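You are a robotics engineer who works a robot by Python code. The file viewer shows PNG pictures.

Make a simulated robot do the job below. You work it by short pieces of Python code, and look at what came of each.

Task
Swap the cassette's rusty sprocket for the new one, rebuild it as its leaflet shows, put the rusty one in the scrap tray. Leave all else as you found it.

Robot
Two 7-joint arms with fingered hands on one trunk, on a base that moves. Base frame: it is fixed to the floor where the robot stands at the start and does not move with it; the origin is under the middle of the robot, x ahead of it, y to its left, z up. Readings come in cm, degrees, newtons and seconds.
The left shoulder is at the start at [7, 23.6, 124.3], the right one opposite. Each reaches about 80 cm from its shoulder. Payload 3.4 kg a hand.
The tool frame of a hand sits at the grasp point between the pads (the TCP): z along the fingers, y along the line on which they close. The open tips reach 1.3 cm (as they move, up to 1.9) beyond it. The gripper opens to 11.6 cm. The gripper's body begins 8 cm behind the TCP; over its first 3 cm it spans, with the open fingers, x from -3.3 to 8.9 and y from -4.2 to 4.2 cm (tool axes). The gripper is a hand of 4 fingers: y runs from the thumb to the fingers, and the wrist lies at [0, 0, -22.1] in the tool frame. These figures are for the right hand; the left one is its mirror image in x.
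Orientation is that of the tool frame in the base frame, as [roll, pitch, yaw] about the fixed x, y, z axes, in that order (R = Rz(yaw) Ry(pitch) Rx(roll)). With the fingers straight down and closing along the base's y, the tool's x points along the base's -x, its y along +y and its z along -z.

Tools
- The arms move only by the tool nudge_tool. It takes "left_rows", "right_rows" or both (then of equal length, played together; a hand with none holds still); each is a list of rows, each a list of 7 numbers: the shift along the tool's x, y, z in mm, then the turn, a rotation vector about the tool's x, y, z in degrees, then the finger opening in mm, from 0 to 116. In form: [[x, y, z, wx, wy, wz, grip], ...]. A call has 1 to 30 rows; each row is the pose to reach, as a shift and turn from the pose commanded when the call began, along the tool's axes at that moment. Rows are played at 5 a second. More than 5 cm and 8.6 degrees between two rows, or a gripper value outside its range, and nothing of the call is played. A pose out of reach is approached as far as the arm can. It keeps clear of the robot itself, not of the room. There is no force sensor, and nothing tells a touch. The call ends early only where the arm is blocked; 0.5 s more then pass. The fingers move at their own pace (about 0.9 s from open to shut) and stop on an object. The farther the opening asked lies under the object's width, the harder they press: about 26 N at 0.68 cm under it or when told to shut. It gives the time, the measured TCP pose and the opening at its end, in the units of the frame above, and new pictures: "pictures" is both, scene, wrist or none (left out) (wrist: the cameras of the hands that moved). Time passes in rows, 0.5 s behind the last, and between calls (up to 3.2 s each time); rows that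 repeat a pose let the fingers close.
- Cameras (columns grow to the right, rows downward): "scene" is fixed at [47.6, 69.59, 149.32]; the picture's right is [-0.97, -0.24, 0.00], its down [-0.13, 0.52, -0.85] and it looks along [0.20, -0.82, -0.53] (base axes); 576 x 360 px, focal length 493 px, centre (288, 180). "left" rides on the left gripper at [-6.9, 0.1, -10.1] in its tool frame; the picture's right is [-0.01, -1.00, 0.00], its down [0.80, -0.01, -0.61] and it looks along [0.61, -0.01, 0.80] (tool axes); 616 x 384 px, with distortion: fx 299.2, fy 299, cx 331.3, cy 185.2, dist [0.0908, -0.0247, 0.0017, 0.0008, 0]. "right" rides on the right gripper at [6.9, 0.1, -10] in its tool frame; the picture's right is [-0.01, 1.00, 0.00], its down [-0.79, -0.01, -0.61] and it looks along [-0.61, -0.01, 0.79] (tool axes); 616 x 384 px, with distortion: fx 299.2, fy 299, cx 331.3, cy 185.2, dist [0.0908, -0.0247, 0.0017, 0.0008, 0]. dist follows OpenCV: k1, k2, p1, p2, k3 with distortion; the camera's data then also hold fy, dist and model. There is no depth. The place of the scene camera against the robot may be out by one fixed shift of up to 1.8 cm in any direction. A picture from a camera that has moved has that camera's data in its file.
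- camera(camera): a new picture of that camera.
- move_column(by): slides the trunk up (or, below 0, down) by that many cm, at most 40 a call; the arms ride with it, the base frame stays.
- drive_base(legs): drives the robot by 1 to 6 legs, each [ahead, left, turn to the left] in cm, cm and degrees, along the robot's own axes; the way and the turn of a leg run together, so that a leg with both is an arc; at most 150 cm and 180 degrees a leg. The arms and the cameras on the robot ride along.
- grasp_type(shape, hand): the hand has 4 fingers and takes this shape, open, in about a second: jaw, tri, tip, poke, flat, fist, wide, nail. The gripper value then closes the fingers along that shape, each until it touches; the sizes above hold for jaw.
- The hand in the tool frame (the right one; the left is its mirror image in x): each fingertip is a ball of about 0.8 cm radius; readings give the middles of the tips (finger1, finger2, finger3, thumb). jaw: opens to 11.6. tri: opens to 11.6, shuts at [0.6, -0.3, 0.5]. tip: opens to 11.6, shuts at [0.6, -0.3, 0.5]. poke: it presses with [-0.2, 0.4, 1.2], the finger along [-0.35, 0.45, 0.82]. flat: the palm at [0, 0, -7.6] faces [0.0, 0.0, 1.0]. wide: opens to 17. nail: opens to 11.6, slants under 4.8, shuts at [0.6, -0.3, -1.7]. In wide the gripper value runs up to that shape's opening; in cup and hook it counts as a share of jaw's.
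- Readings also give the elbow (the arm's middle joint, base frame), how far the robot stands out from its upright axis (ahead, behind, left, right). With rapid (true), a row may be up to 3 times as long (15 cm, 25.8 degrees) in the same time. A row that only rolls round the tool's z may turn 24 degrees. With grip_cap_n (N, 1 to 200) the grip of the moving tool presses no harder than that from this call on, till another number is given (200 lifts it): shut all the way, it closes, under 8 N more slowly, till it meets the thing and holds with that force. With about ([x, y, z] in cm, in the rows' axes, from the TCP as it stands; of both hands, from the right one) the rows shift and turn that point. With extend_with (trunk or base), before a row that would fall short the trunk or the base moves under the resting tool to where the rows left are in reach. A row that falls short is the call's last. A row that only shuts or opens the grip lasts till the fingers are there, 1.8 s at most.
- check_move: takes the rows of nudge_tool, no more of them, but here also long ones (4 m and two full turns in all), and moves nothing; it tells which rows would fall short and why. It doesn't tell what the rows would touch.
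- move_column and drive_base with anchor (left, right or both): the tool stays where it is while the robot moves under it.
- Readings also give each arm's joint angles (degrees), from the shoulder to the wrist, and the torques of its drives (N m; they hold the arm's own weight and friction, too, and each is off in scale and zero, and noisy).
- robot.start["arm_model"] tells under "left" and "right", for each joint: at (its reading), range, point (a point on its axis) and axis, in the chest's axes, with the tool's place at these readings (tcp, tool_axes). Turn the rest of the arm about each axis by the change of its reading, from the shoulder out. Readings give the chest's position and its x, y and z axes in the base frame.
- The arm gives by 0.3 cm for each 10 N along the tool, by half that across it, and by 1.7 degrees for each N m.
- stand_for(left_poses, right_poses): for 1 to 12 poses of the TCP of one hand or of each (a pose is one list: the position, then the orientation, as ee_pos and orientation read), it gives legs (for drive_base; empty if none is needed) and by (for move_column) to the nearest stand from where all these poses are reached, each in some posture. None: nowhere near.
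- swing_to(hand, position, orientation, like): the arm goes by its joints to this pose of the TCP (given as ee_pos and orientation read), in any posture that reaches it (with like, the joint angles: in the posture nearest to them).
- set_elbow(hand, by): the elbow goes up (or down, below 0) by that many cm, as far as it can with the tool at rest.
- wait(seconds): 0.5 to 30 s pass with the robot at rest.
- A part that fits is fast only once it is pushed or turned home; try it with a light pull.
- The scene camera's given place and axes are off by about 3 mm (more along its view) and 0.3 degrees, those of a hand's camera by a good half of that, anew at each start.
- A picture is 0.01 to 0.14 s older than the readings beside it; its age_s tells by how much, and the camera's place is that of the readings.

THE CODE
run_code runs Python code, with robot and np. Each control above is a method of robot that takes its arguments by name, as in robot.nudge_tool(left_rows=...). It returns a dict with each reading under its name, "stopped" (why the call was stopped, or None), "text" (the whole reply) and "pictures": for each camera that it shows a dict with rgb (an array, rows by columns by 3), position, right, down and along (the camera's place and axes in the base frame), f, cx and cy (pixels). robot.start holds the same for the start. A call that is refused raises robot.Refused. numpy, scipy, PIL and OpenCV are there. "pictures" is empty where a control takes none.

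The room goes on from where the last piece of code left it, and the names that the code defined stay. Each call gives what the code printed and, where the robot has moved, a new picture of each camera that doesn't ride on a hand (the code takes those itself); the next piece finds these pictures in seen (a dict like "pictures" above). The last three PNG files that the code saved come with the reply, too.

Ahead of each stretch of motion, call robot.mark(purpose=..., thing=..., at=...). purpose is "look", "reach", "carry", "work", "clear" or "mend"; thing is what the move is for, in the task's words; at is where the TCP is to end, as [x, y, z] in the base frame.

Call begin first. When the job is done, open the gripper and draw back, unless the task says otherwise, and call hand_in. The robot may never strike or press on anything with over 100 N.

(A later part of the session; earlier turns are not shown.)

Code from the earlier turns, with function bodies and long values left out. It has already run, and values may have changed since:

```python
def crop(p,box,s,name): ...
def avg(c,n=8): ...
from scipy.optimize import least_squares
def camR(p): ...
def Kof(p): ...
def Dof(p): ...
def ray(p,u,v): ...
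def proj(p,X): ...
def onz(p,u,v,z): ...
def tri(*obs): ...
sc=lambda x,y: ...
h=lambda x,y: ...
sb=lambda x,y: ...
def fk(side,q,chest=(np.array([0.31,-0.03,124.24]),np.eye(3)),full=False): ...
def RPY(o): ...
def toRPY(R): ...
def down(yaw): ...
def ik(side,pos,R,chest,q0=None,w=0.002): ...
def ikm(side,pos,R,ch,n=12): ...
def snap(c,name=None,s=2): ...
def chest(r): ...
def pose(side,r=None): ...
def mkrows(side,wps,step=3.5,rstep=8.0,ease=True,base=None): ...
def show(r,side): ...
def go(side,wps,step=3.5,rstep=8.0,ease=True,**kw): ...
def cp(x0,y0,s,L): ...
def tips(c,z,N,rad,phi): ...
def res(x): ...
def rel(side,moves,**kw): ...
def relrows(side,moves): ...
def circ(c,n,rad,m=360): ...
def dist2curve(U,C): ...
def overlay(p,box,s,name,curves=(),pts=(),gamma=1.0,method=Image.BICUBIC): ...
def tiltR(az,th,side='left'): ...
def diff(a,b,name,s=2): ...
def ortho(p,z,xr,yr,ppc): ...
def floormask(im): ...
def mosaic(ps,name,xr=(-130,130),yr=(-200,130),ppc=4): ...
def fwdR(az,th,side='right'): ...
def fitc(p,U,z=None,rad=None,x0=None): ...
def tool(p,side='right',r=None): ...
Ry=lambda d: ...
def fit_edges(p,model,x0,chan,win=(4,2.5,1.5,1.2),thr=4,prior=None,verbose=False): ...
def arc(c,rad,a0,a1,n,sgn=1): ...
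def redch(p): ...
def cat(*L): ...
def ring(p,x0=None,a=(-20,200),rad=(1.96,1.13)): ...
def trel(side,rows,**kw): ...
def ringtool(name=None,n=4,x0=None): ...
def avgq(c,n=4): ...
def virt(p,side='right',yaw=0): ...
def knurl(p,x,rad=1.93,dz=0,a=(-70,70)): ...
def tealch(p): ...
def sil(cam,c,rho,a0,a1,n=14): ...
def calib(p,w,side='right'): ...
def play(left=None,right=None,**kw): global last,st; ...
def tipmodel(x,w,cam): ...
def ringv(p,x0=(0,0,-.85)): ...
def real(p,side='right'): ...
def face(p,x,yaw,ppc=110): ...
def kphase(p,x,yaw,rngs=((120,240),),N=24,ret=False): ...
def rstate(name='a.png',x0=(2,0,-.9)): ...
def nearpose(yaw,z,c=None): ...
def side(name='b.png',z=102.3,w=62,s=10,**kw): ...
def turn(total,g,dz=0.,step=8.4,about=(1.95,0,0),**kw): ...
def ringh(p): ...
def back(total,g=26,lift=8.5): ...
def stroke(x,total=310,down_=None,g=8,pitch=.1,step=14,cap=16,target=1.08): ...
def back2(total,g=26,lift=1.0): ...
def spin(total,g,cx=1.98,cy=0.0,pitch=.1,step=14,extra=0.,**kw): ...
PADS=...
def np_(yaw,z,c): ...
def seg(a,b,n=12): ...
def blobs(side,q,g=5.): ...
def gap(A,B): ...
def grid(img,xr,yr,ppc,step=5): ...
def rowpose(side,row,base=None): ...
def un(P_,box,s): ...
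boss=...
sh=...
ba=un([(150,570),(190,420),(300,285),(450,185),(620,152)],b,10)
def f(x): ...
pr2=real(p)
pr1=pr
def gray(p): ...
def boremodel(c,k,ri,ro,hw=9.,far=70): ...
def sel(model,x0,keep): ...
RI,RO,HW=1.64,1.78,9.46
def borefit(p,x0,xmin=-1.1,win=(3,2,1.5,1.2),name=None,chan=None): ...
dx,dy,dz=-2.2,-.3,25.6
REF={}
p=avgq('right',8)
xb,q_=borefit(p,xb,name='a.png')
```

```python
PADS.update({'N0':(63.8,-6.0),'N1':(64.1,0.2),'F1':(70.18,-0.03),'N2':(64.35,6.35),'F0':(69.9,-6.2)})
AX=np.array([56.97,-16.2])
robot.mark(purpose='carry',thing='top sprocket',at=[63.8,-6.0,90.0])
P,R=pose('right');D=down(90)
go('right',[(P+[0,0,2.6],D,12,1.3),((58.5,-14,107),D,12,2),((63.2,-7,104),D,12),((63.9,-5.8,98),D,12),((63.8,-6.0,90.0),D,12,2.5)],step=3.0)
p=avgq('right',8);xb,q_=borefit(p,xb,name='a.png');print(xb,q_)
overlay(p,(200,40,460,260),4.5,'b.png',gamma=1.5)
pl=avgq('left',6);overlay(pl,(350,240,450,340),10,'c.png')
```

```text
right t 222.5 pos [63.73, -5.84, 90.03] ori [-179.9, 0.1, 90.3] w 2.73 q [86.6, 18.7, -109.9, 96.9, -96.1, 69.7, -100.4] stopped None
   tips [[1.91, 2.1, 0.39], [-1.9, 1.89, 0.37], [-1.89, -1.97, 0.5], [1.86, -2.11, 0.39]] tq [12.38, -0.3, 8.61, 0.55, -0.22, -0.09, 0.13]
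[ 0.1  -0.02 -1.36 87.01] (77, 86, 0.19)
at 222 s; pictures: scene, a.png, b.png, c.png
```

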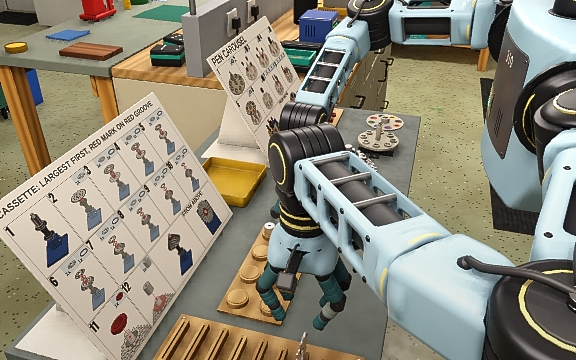

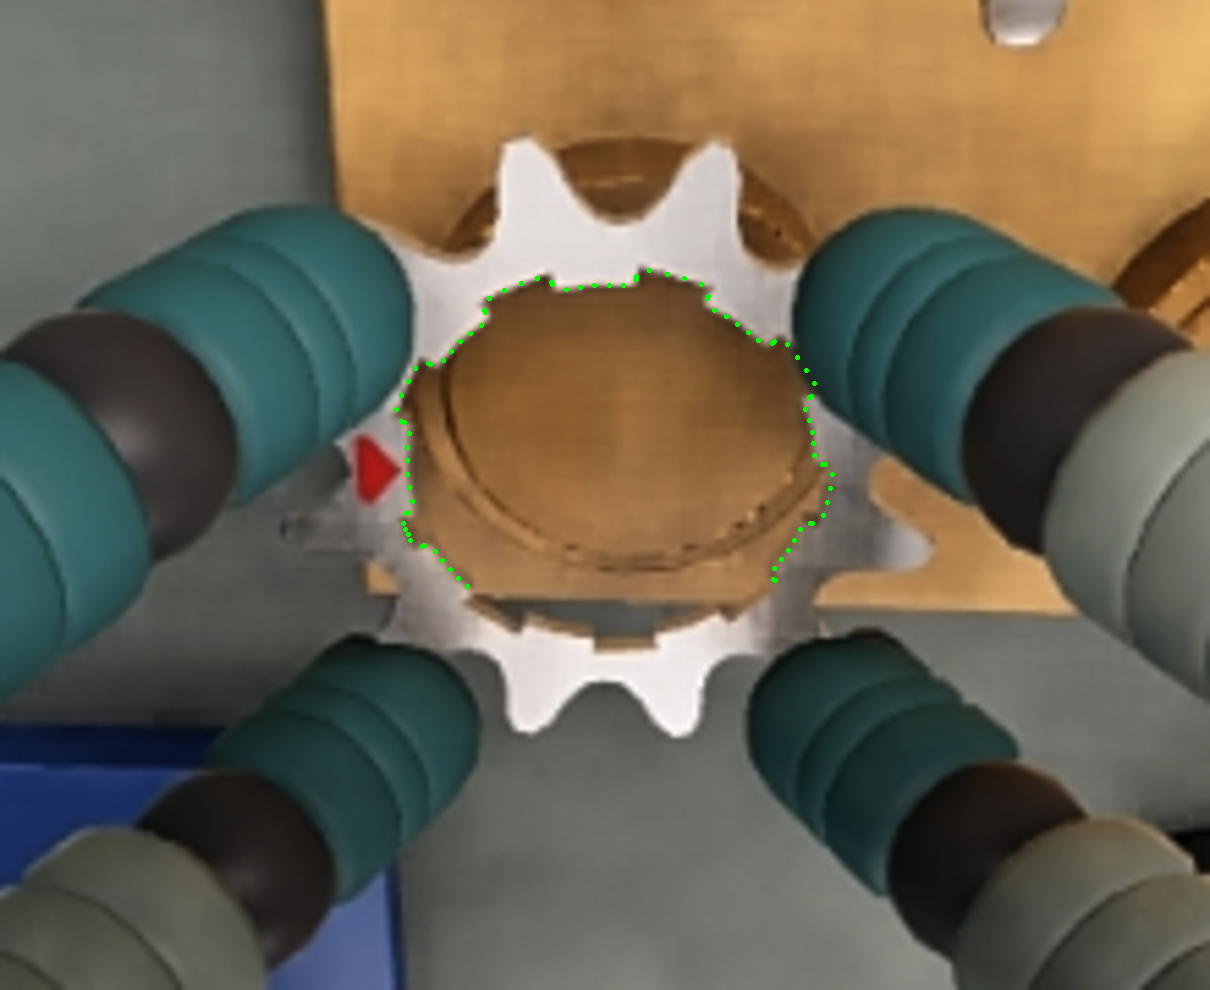

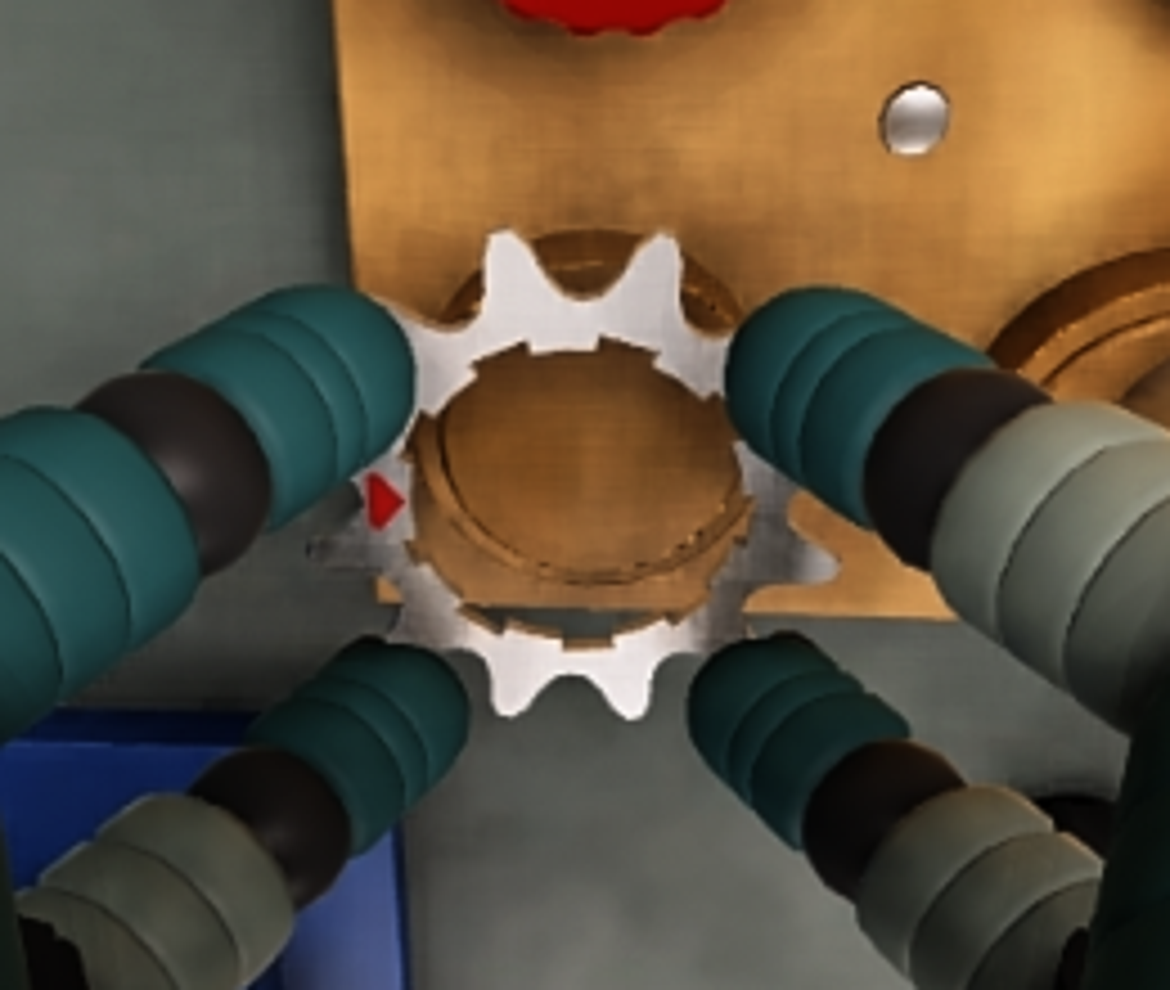

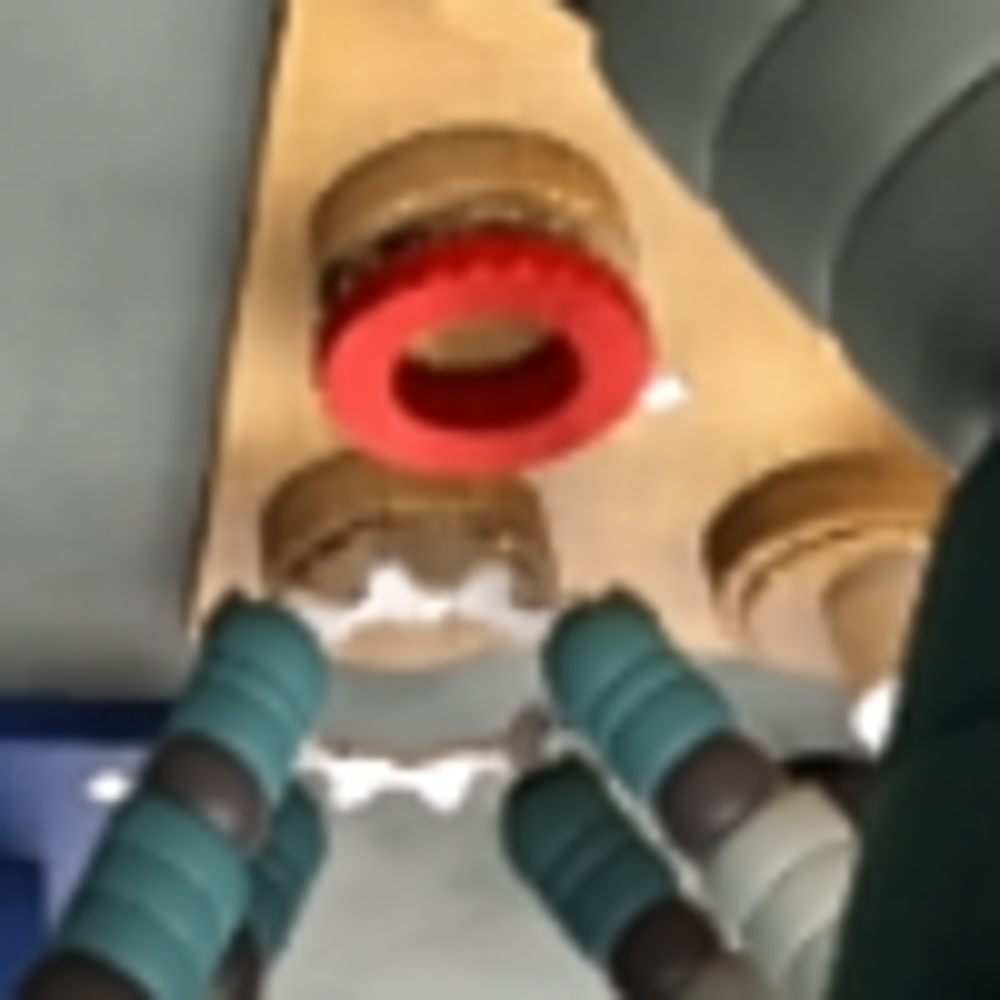

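```python
b=(220,30)
boss2=un([(942,385),(950,320),(990,260),(1060,205),(1150,178),(1230,190),(1240,455),(1180,490)],b,4.5)
sh2=un([(905,390),(915,315),(965,240),(1050,172),(1150,142),(1230,148)],b,4.5);ba2=un([(886,340),(910,255),(980,175),(1070,122),(1140,112)],b,4.5)
Z=[0,0,1]
def f(x): return np.concatenate([dist2curve(U,proj(q,circ([x[0],x[1],z],Z,r_))) for q,Us in((pr1,(boss,sh,ba)),(pr2,(boss2,sh2,ba2))) for U,z,r_ in zip(Us,(x[6],x[4],x[5]),(x[2],x[3],x[3]))])
s_=least_squares(f,[70,0,1.6,1.95,87.1,86.4,87.3]);print(s_.x,np.std(s_.fun))
b=(200,40);pv=virt(p)
bo=un([(447,450),(450,480),(470,520),(500,550),(545,572),(600,577),(660,562),(700,535),(725,505)],b,4.5)
so=un([(590,263),(425,470),(445,520),(490,560),(600,586),(690,558),(740,510)],b,4.5);bs=un([(590,230),(450,312),(735,305),(540,238),(640,235)],b,4.5)
def padfit(pv,bo,so,bs,z0=-2.7):
    def f(x): return np.concatenate([dist2curve(U,proj(pv,circ([x[0],x[1],x[2]+dz],Z,r_))) for U,dz,r_ in((bo,0,1.63),(so,-.19,1.935),(bs,-1.14,1.935)) if len(U)])
    s=least_squares(f,[0,0,z0]);return s.x,np.std(s.fun)
xp,e=padfit(pv,bo,so,bs);print(xp,e)
overlay(pv,(270,70,400,200),9,'a.png',[circ([xp[0],xp[1],xp[2]+dz],Z,r_) for dz,r_ in((0,1.63),(-.19,1.935),(-1.14,1.935))],gamma=1.3)
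```

```text
[69.33  0.81  1.42  1.66 89.36 88.61 89.51] 1.0456537083958473
[-0.04 -0.18 -2.8 ] 0.6310084564009509
at 222 s; pictures: a.png
```

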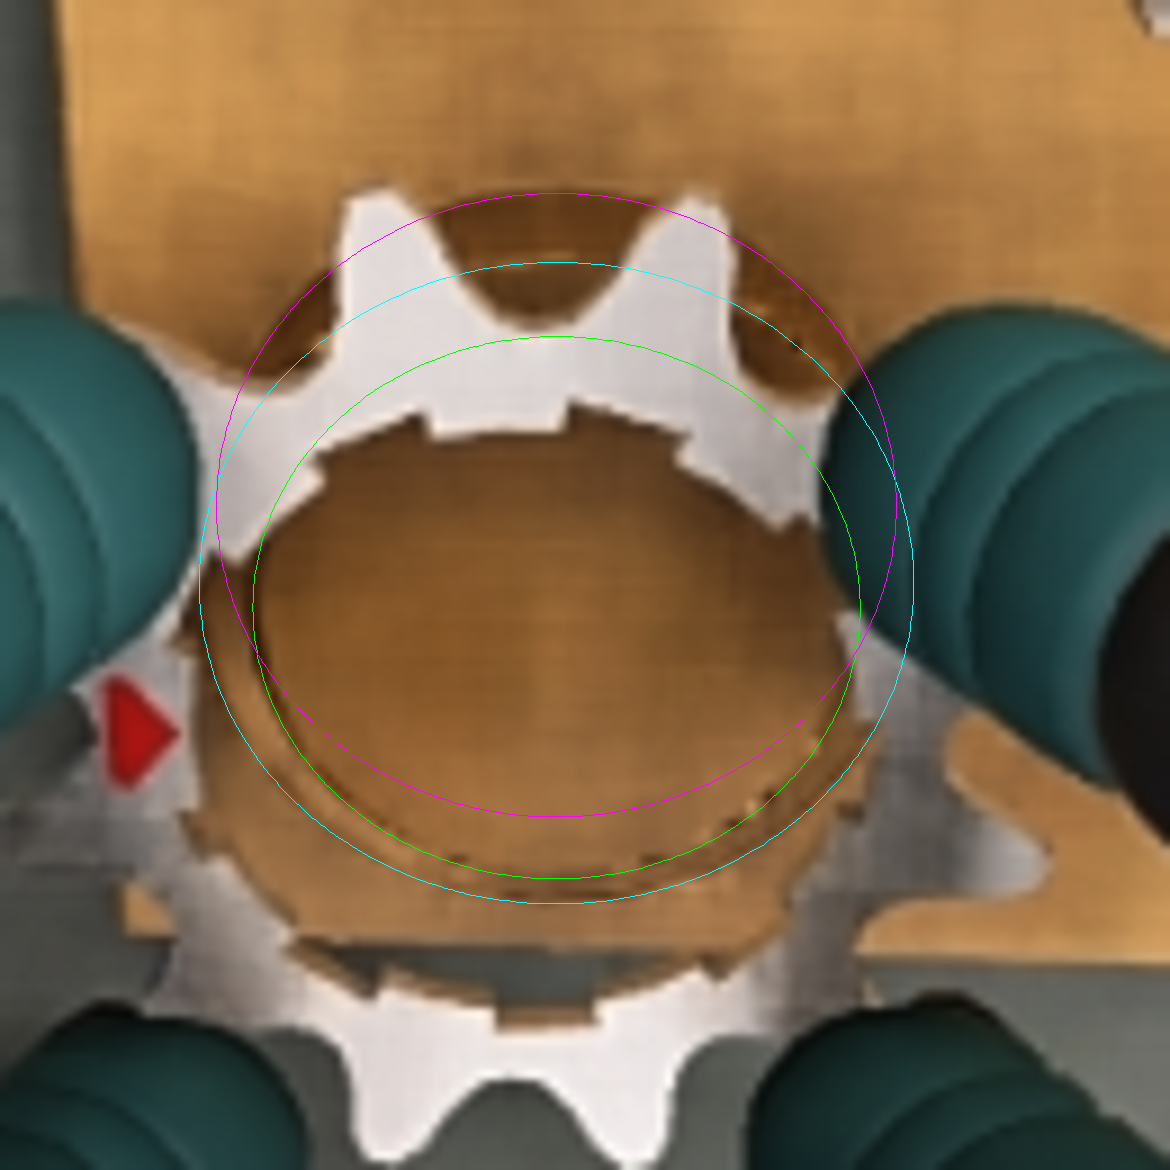

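```python
robot.mark(purpose='carry',thing='top sprocket',at=[63.9,-5.85,88.7])
trel('right',[[0,1.8,6,0,0,0,12],[0,1.8,10,0,0,0,12]])
p=avgq('right',8);xb,q_=borefit(p,[.05,0,-1.43,87]);print(xb,q_);pv=virt(p)
overlay(pv,(270,80,400,210),9,'a.png',gamma=1.0)
```

```text
right t 223.2 pos [63.94, -5.94, 89.08] ori [-180.0, 0.1, 90.3] w 2.73 q [85.5, 18.2, -110.4, 95.5, -96.9, 68.8, -100.9] stopped None
   tips [[1.91, 2.1, 0.39], [-1.9, 1.89, 0.37], [-1.89, -1.97, 0.5], [1.86, -2.11, 0.39]] tq [12.48, -0.82, 8.79, 0.28, -0.24, -0.07, 0.1]
[ 0.08 -0.01 -1.41 86.99] (83, 86, 0.19)
at 223 s; pictures: scene, a.png
```

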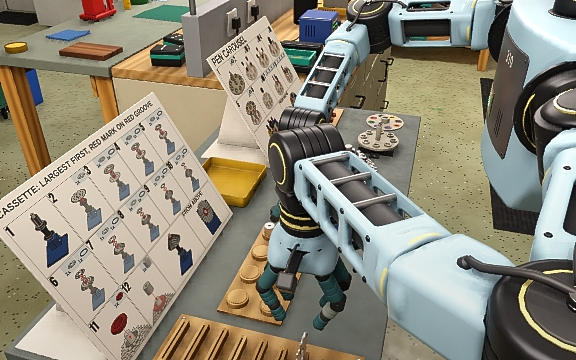

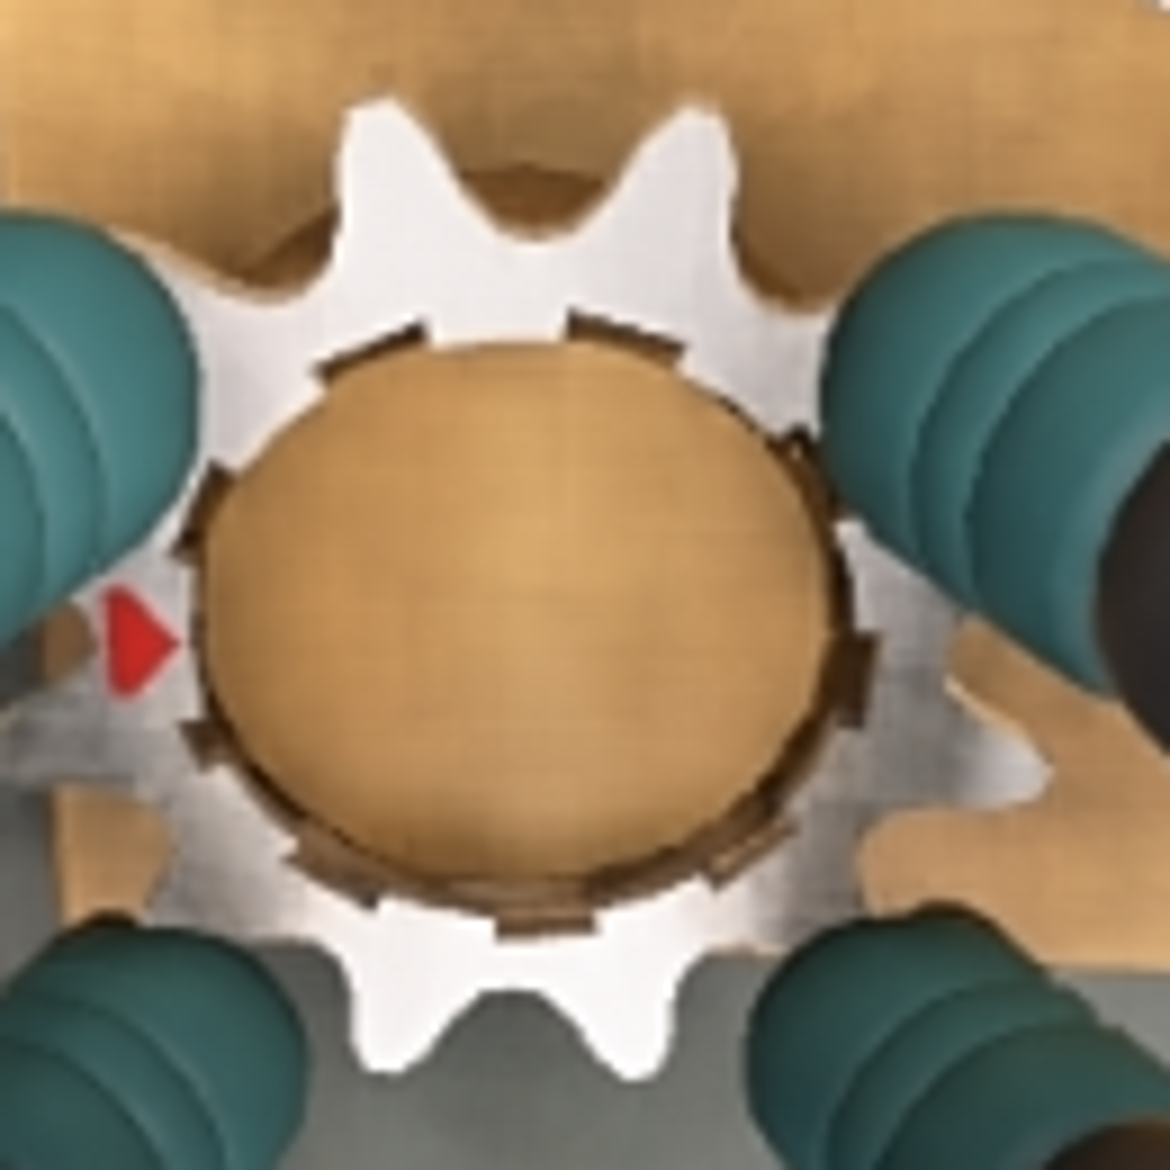

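```python
bo=un([(205,570),(210,660),(260,770),(350,845),(450,875),(540,879),(640,862),(740,800),(810,700),(828,600),(805,500),(750,425),(660,365),(580,343),(380,362)],(270,80),9)
for z in(-1.7,-1.8,-1.9):print(z,fitc(pv,bo,z=z))
xp,_=fitc(pv,bo,z=-1.8);RB=xp[2]
dx,dy=(xp[0]-xb[0])*10,-(xp[1]-xb[1])*10;print(dx,dy)
trel('right',[[dx,dy,2,0,0,0,12],[dx,dy,5.5,0,0,0,12]])
p=avgq('right',8);xb,q_=borefit(p,[.05,0,-1.43,87]);print(xb,q_);pv=virt(p)
overlay(pv,(270,80,400,210),9,'a.png',gamma=1.0)
```

```text
-1.7 (array([0.04, 0.02, 1.58]), 0.24)
-1.8 (array([-0.02,  0.03,  1.59]), 0.24)
-1.9 (array([-0.08,  0.03,  1.61]), 0.24)
-1.0138202693289136 -0.4121640294229629
right t 224.2 pos [63.95, -6.04, 88.87] ori [179.8, -0.2, 90.3] w 2.76 q [85.2, 18.2, -110.6, 95.2, -97.2, 68.4, -101.1] stopped None
   tips [[1.91, 2.1, 0.39], [-1.9, 1.89, 0.37], [-1.89, -1.97, 0.5], [1.86, -2.11, 0.39]] tq [10.04, -0.39, 5.51, 0.12, -0.25, -0.05, 0.02]
[ 0.11 -0.   -1.36 86.96] (83, 86, 0.12)
at 224 s; pictures: scene, a.png
```

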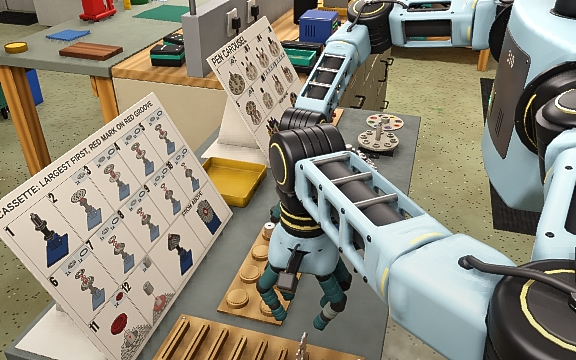

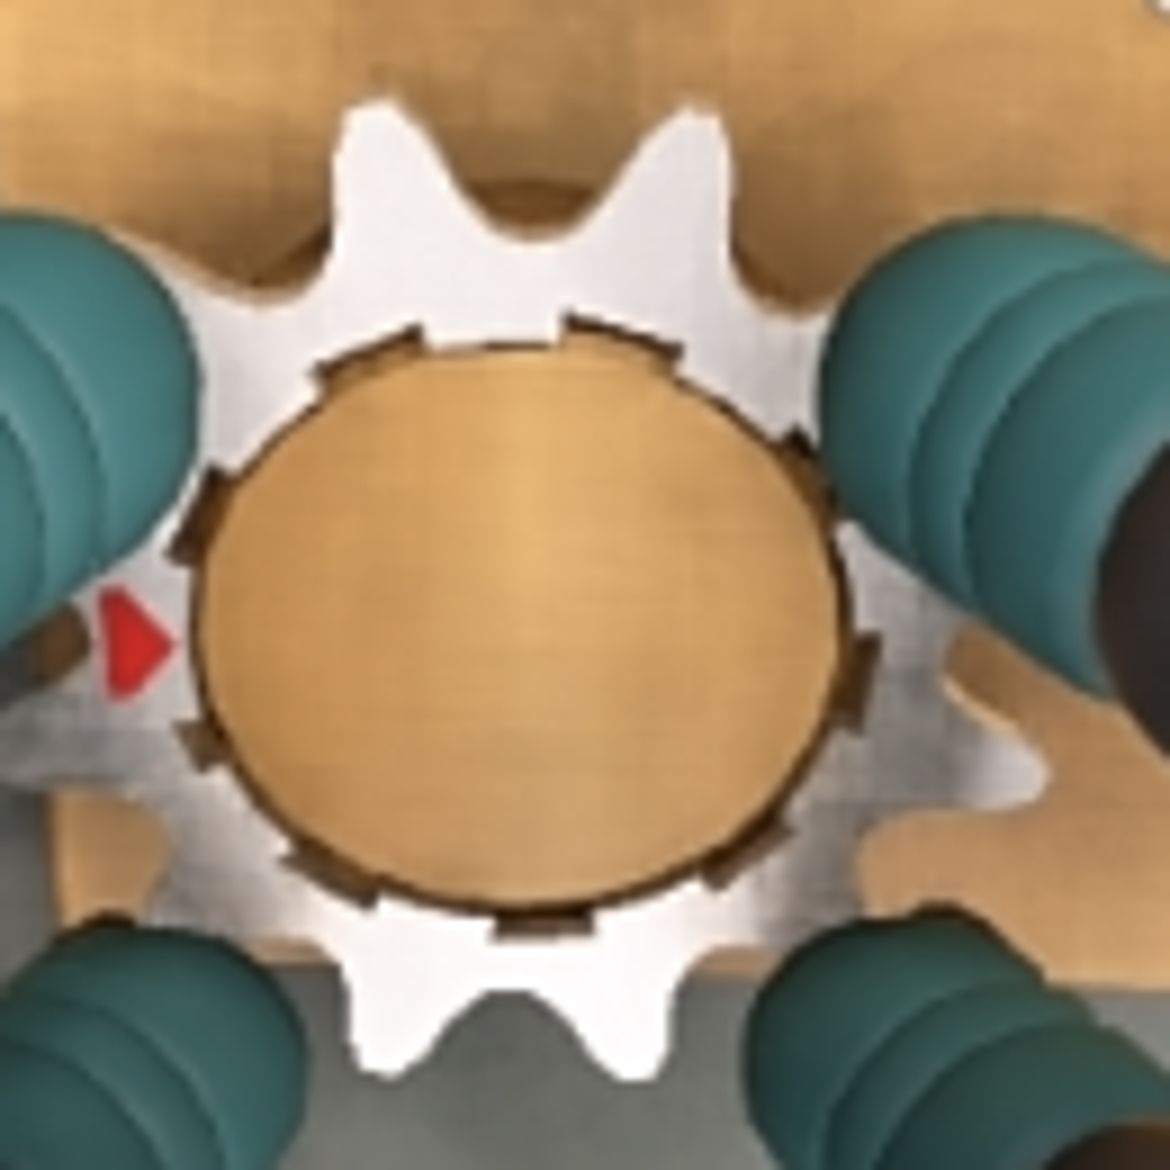

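```python
SET={'S9':(pose('right'),xb.copy())}
robot.mark(purpose='clear',thing='top sprocket',at=[63.95,-6.0,90])
trel('right',[[0,0,-2,0,0,0,12],[0,0,-2,0,0,0,35],[0,0,-11,0,0,0,37]])
p=avgq('right',6);print(borefit(p,[.08,0,-2.2,87],name='c.png',win=(5,3,1.5)))
robot.mark(purpose='reach',thing='second sprocket',at=[*AX,103.2])
D=down(90)
go('right',[((63.8,-6.0,97),D,40),((62.5,-8,103.5),D,44),((58,-14.6,105.8),D,44),((*AX,105.0),D,44,2),((*AX,103.2),D,44,1.5)],step=3.5)
p=avgq('right',10);overlay(p,(220,50,440,230),5.5,'a.png',gamma=.7)
```

```text
right t 225.9 pos [63.87, -6.02, 89.6] ori [179.9, -0.1, 90.3] w 3.67 q [86.1, 18.8, -110.0, 96.4, -96.6, 69.3, -100.8] stopped None
   tips [[1.93, 2.75, 0.44], [-1.91, 2.64, 0.56], [-1.88, -2.7, 0.47], [1.86, -2.69, 0.5]] tq [13.59, -0.44, 9.46, 0.18, -0.09, 0.06, 0.01]
(array([ 0.24, -0.06, -2.16, 86.31]), (84, 86, 0.26))
right t 228.5 pos [56.91, -16.29, 103.12] ori [-180.0, -0.1, 89.8] w 4.26 q [101.0, 47.8, -101.8, 129.9, -86.8, 82.5, -98.6] stopped None
   tips [[1.91, 3.03, 0.47], [-1.96, 2.9, 0.45], [-1.9, -2.97, 0.46], [1.77, -2.88, 0.5]] tq [9.74, -1.3, 8.26, -0.4, -0.19, -0.07, 0.11]
at 228 s; pictures: scene, c.png, a.png
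```

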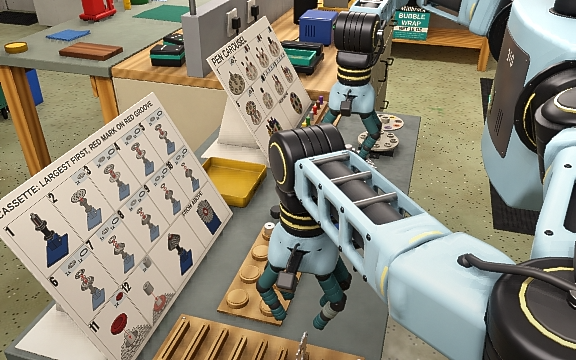

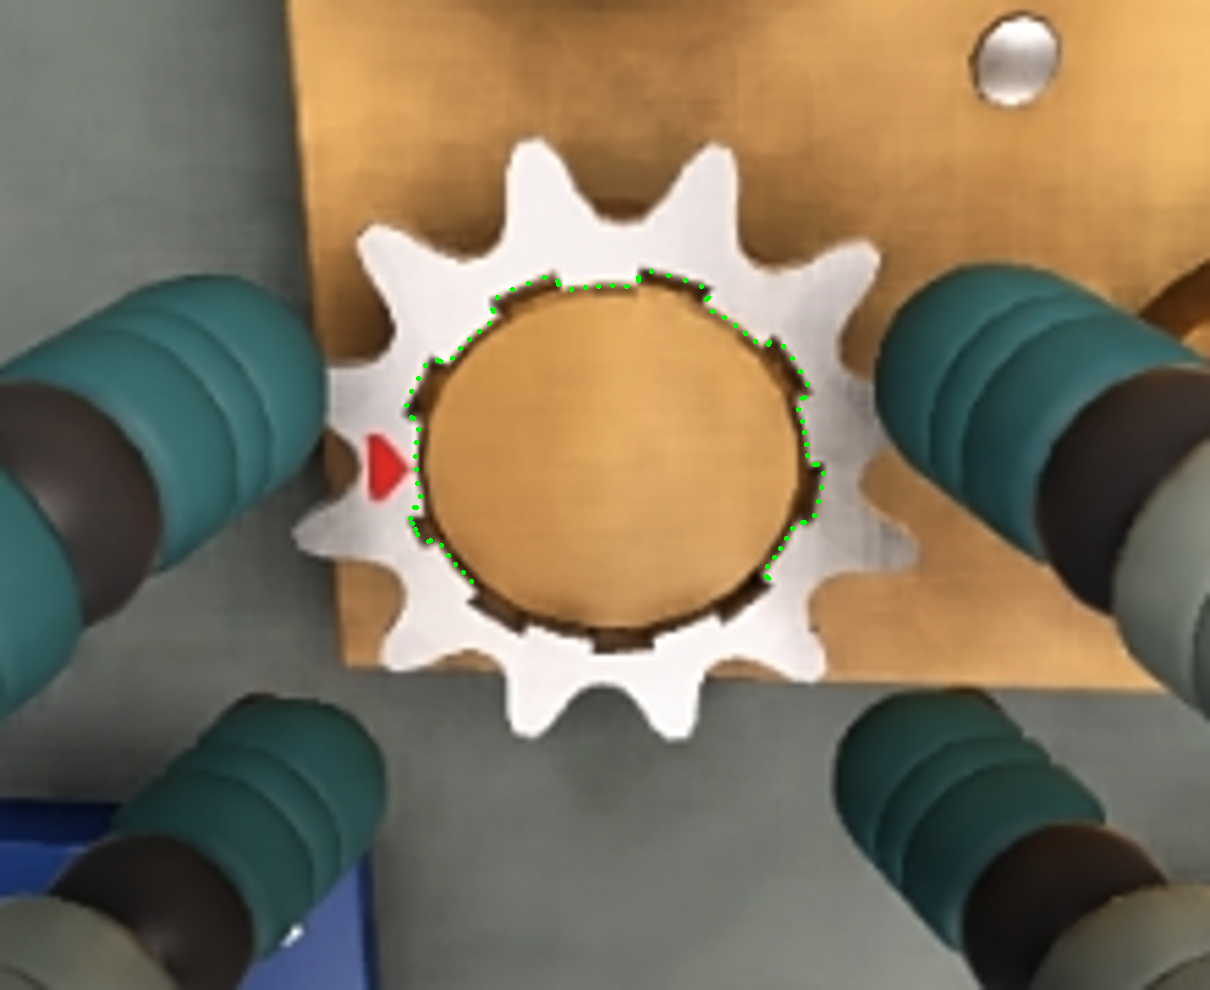

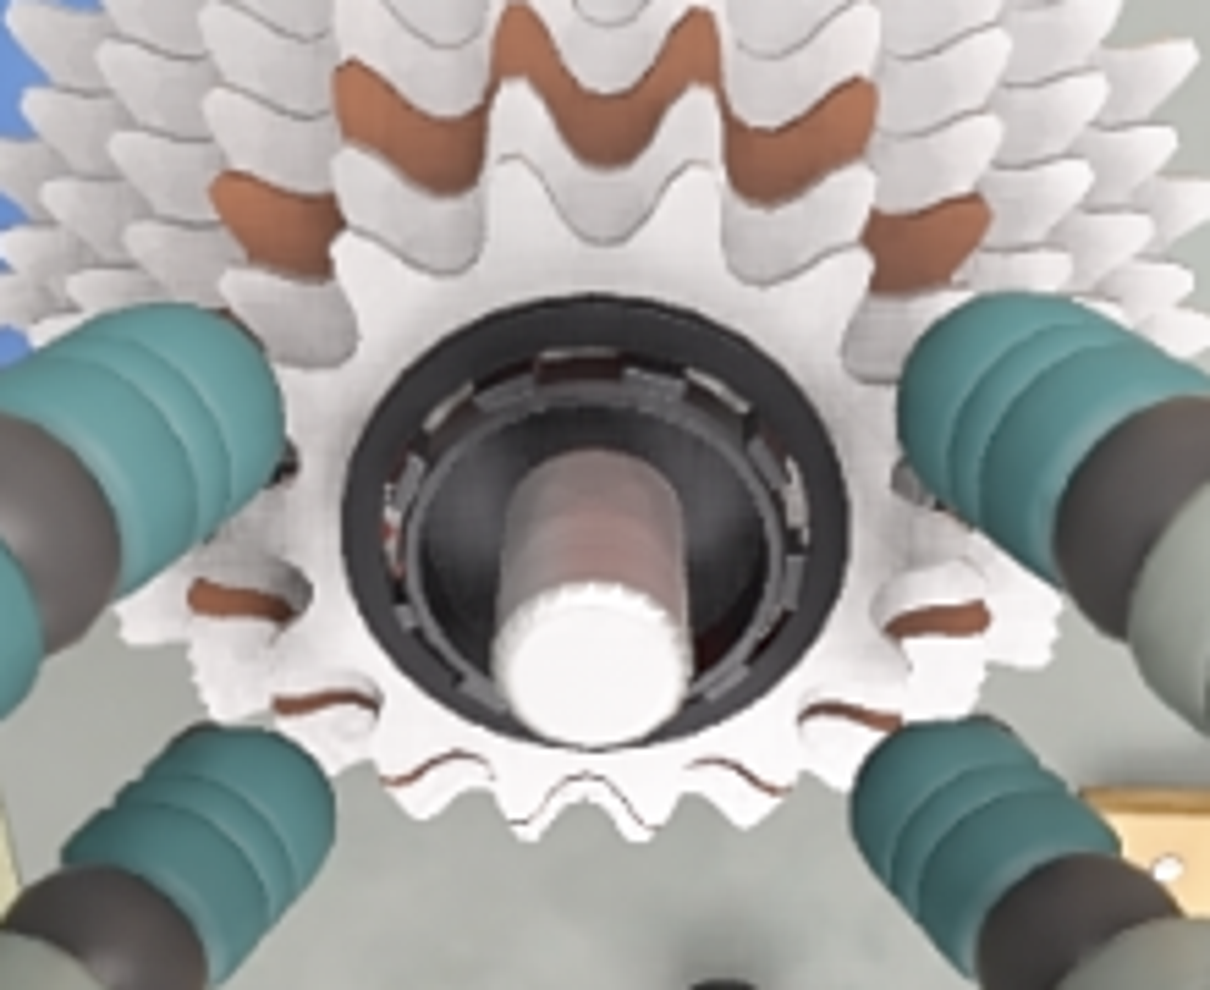

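```python
TS=.25
def spmodel(c,rad,far=True):
    """spacer lying on the level c[2]: foot of its near wall, top edge of its far side"""
    L=[arc(c,rad,-62,62,40,-1)]
    if far:L+=[arc([c[0],c[1],c[2]+TS],rad,80,145,20,-1),arc([c[0],c[1],c[2]+TS],rad,-145,-80,20,-1)]
    return cat(*L)
pv=virt(p)
xs,q_=fit_edges(pv,lambda x:spmodel([x[0],x[1],-2.225],x[2]),[0,0,2.08],gray(p),win=(5,2,1.5,1.2),thr=10);print(xs,q_)
xs2,q_=fit_edges(pv,lambda x:spmodel(x[:3],x[3]),[0,0,-2.2,2.08],gray(p),win=(5,2,1.5,1.2),thr=10);print(xs2,q_)
overlay(pv,(265,85,390,200),9,'a.png',pts=[spmodel([xs[0],xs[1],-2.225],xs[2])[0]],curves=[circ([xs[0],xs[1],-2.225+.25],Z,1.80),circ([xs[0],xs[1],-2.225+.33],Z,1.60),circ([xs[0],xs[1],-2.225+.33],Z,1.44)],gamma=.55)
```

```text
[-0.13 -0.02  2.14] (80, 80, 0.1)
[-0.45 -0.01 -2.77  2.24] (80, 80, 0.09)
at 228 s; pictures: a.png
```

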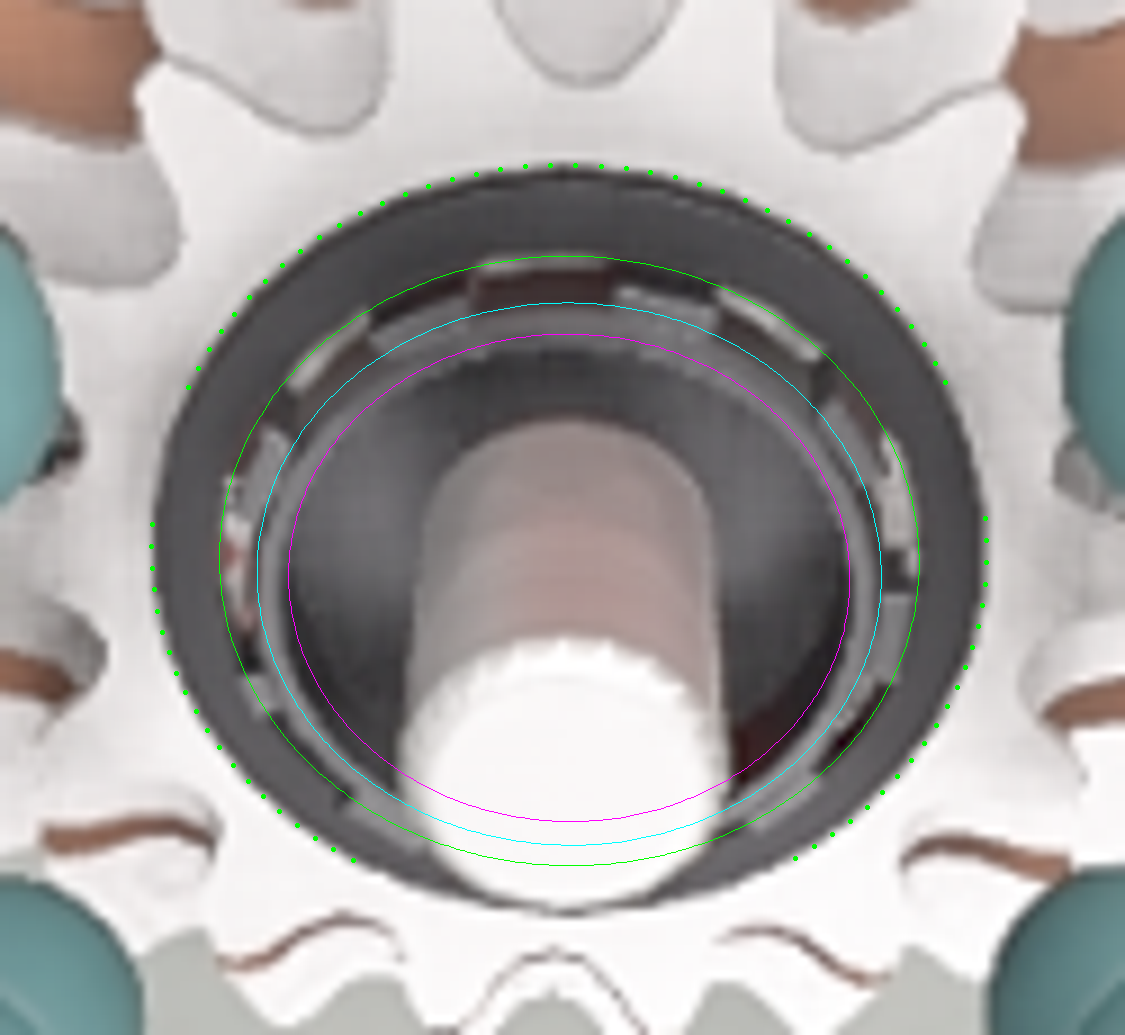

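```python
RS=2.14
def spfit(p,x0,name=None,win=(5,2,1.5,1.2),gamma=1.):
    pv=virt(p);x,q_=fit_edges(pv,lambda x:spmodel(x[:3],RS),x0,gray(p),win=win,thr=10)
    if name:
        u,v=proj(pv,x[:3])[0].astype(int);overlay(pv,(u-125,v-95,u+125,v+105),5,name,pts=[spmodel(x,RS)[0]],gamma=gamma)
    return x,q_
robot.mark(purpose='reach',thing='second sprocket',at=[56.95,-16.35,102.3])
trel('right',[[-1.1,.1,5.5,0,0,0,44],[-1.1,.1,9,0,0,0,44],[-1.1,.1,9,0,0,0,20],[-1.1,.1,9,0,0,0,20]],grip_cap_n=14)
p=avgq('right',10);xs,q_=spfit(p,[0,0,-1.4],'a.png');print(xs,q_)
REF['S8_seat']=(p,pose('right'),xs)
```

```text
right t 230.2 pos [56.94, -16.26, 102.47] ori [179.9, -0.1, 89.8] w 3.66 q [100.0, 47.9, -102.5, 129.8, -88.2, 81.9, -98.8] stopped None
   tips [[1.96, 2.53, 0.45], [-1.88, 2.43, 0.4], [-1.87, -2.58, 0.47], [1.84, -2.66, 0.4]] tq [9.03, -0.87, 6.7, -0.08, -0.34, -0.07, 0.09]
[-0.03  0.03 -1.41] (80, 80, 0.1)
at 230 s; pictures: scene, a.png
```

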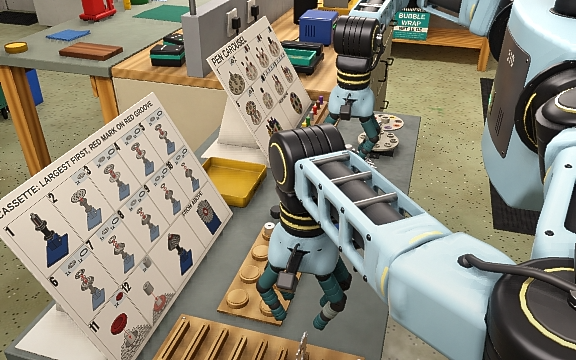

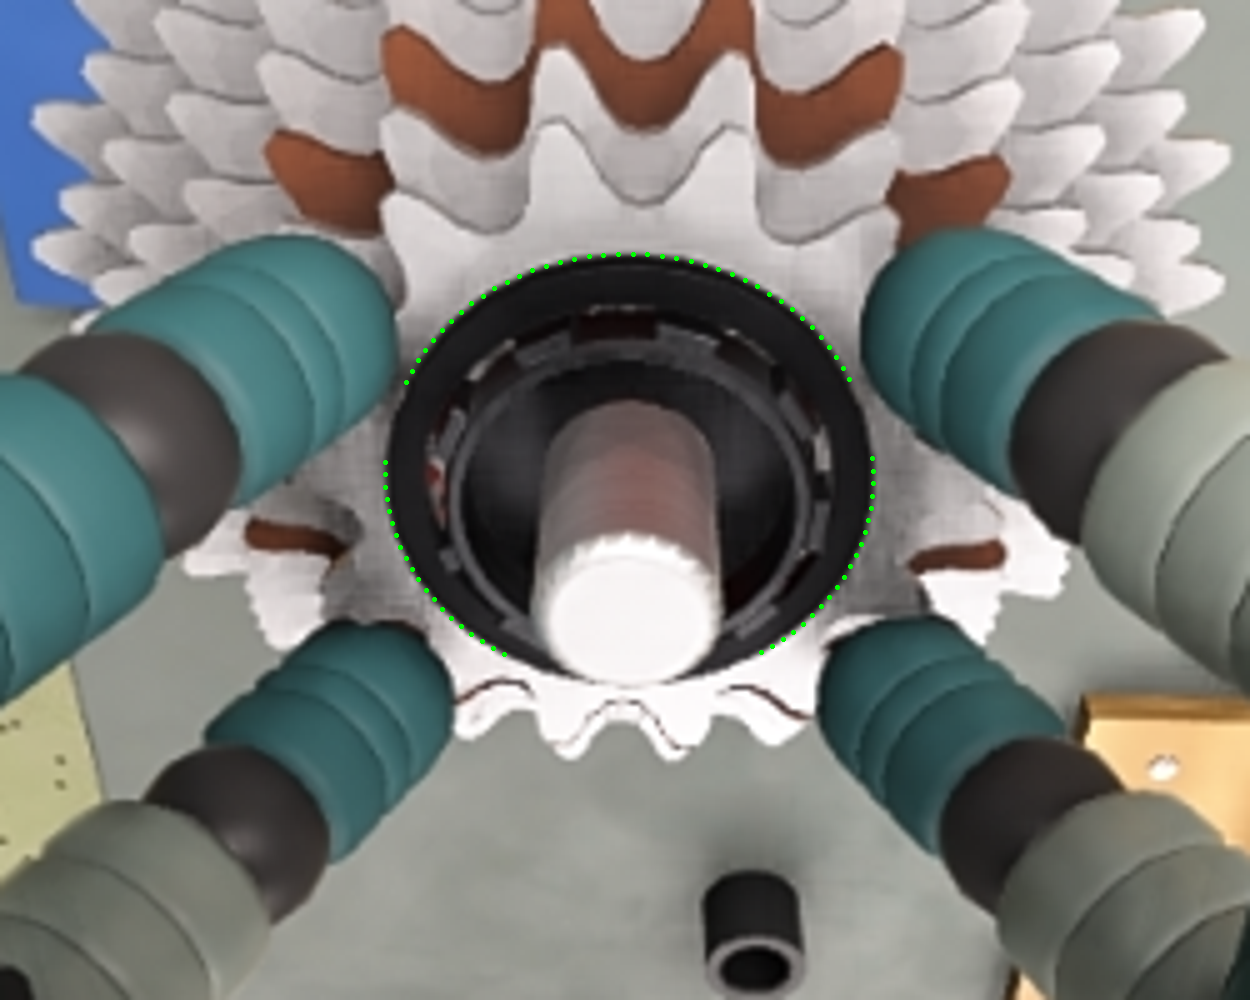

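```python
robot.mark(purpose='carry',thing='second sprocket with its spacer',at=[56.95,-16.3,103.3])
trel('right',[[0,0,-2,0,0,0,20],[0,0,-4.5,0,0,0,20],[0,0,-7,0,0,0,20],[0,0,-9.5,0,0,0,20]])
p=avgq('right',10);xs,q_=spfit(p,xs,'a.png');print(xs,q_)
REF['S8_up']=(p,pose('right'),xs)
```

```text
right t 231.4 pos [57.02, -16.33, 103.25] ori [179.9, -0.1, 89.8] w 3.58 q [100.8, 48.2, -101.5, 129.9, -86.8, 82.8, -99.0] stopped None
   tips [[1.93, 2.61, 0.52], [-1.88, 2.43, 0.4], [-1.87, -2.58, 0.47], [1.84, -2.66, 0.4]] tq [10.67, -0.28, 8.65, -0.4, -0.15, 0.05, 0.01]
[-0.01  0.05 -1.43] (80, 80, 0.2)
at 231 s; pictures: scene, a.png
```

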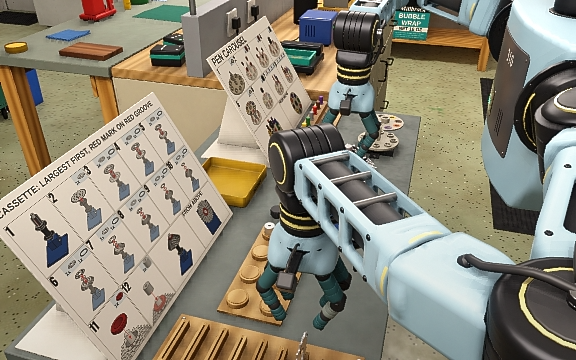

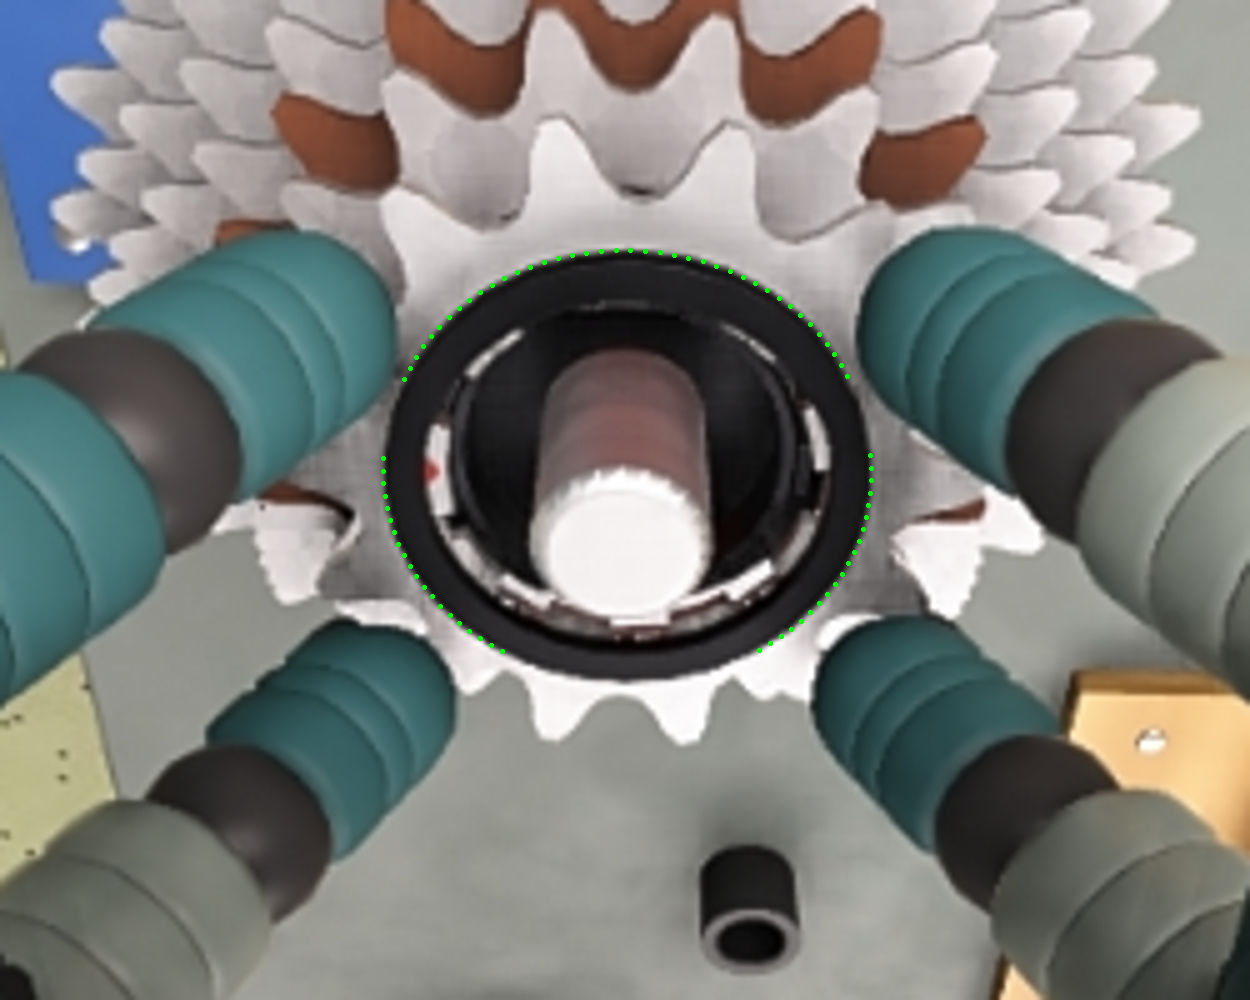

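```python
PADS['N0']=(63.93,-5.92)
robot.mark(purpose='carry',thing='second sprocket with its spacer',at=[70.2,0.0,89.3])
P,R=pose('right');D=down(90)
go('right',[(P+[0,0,2.6],D,20,1.2),((58.5,-14.3,106.8),D,20,1.8),((65,-6.5,104),D,20),((69.5,-1,97.5),D,20),((70.2,0,93),D,20,2.3),((70.2,0.0,89.4),D,20,1.6)],step=2.8)
p=avgq('right',10);xs,q_=spfit(p,xs,'b.png');print(xs,q_);pv=virt(p)
overlay(pv,(270,80,400,210),9,'a.png',gamma=1.0)
```

```text
right t 235.3 pos [70.06, 0.11, 89.31] ori [-179.9, 0.2, 90.3] w 3.5 q [82.2, 2.1, -106.5, 67.8, -91.1, 71.8, -113.2] stopped None
   tips [[1.93, 2.61, 0.52], [-1.88, 2.43, 0.4], [-1.91, -2.34, 0.34], [1.95, -2.39, 0.44]] tq [14.02, -0.76, 8.08, 0.23, -0.22, -0.08, 0.12]
[-0.07  0.11 -1.41] (80, 80, 0.11)
at 235 s; pictures: scene, b.png, a.png
```

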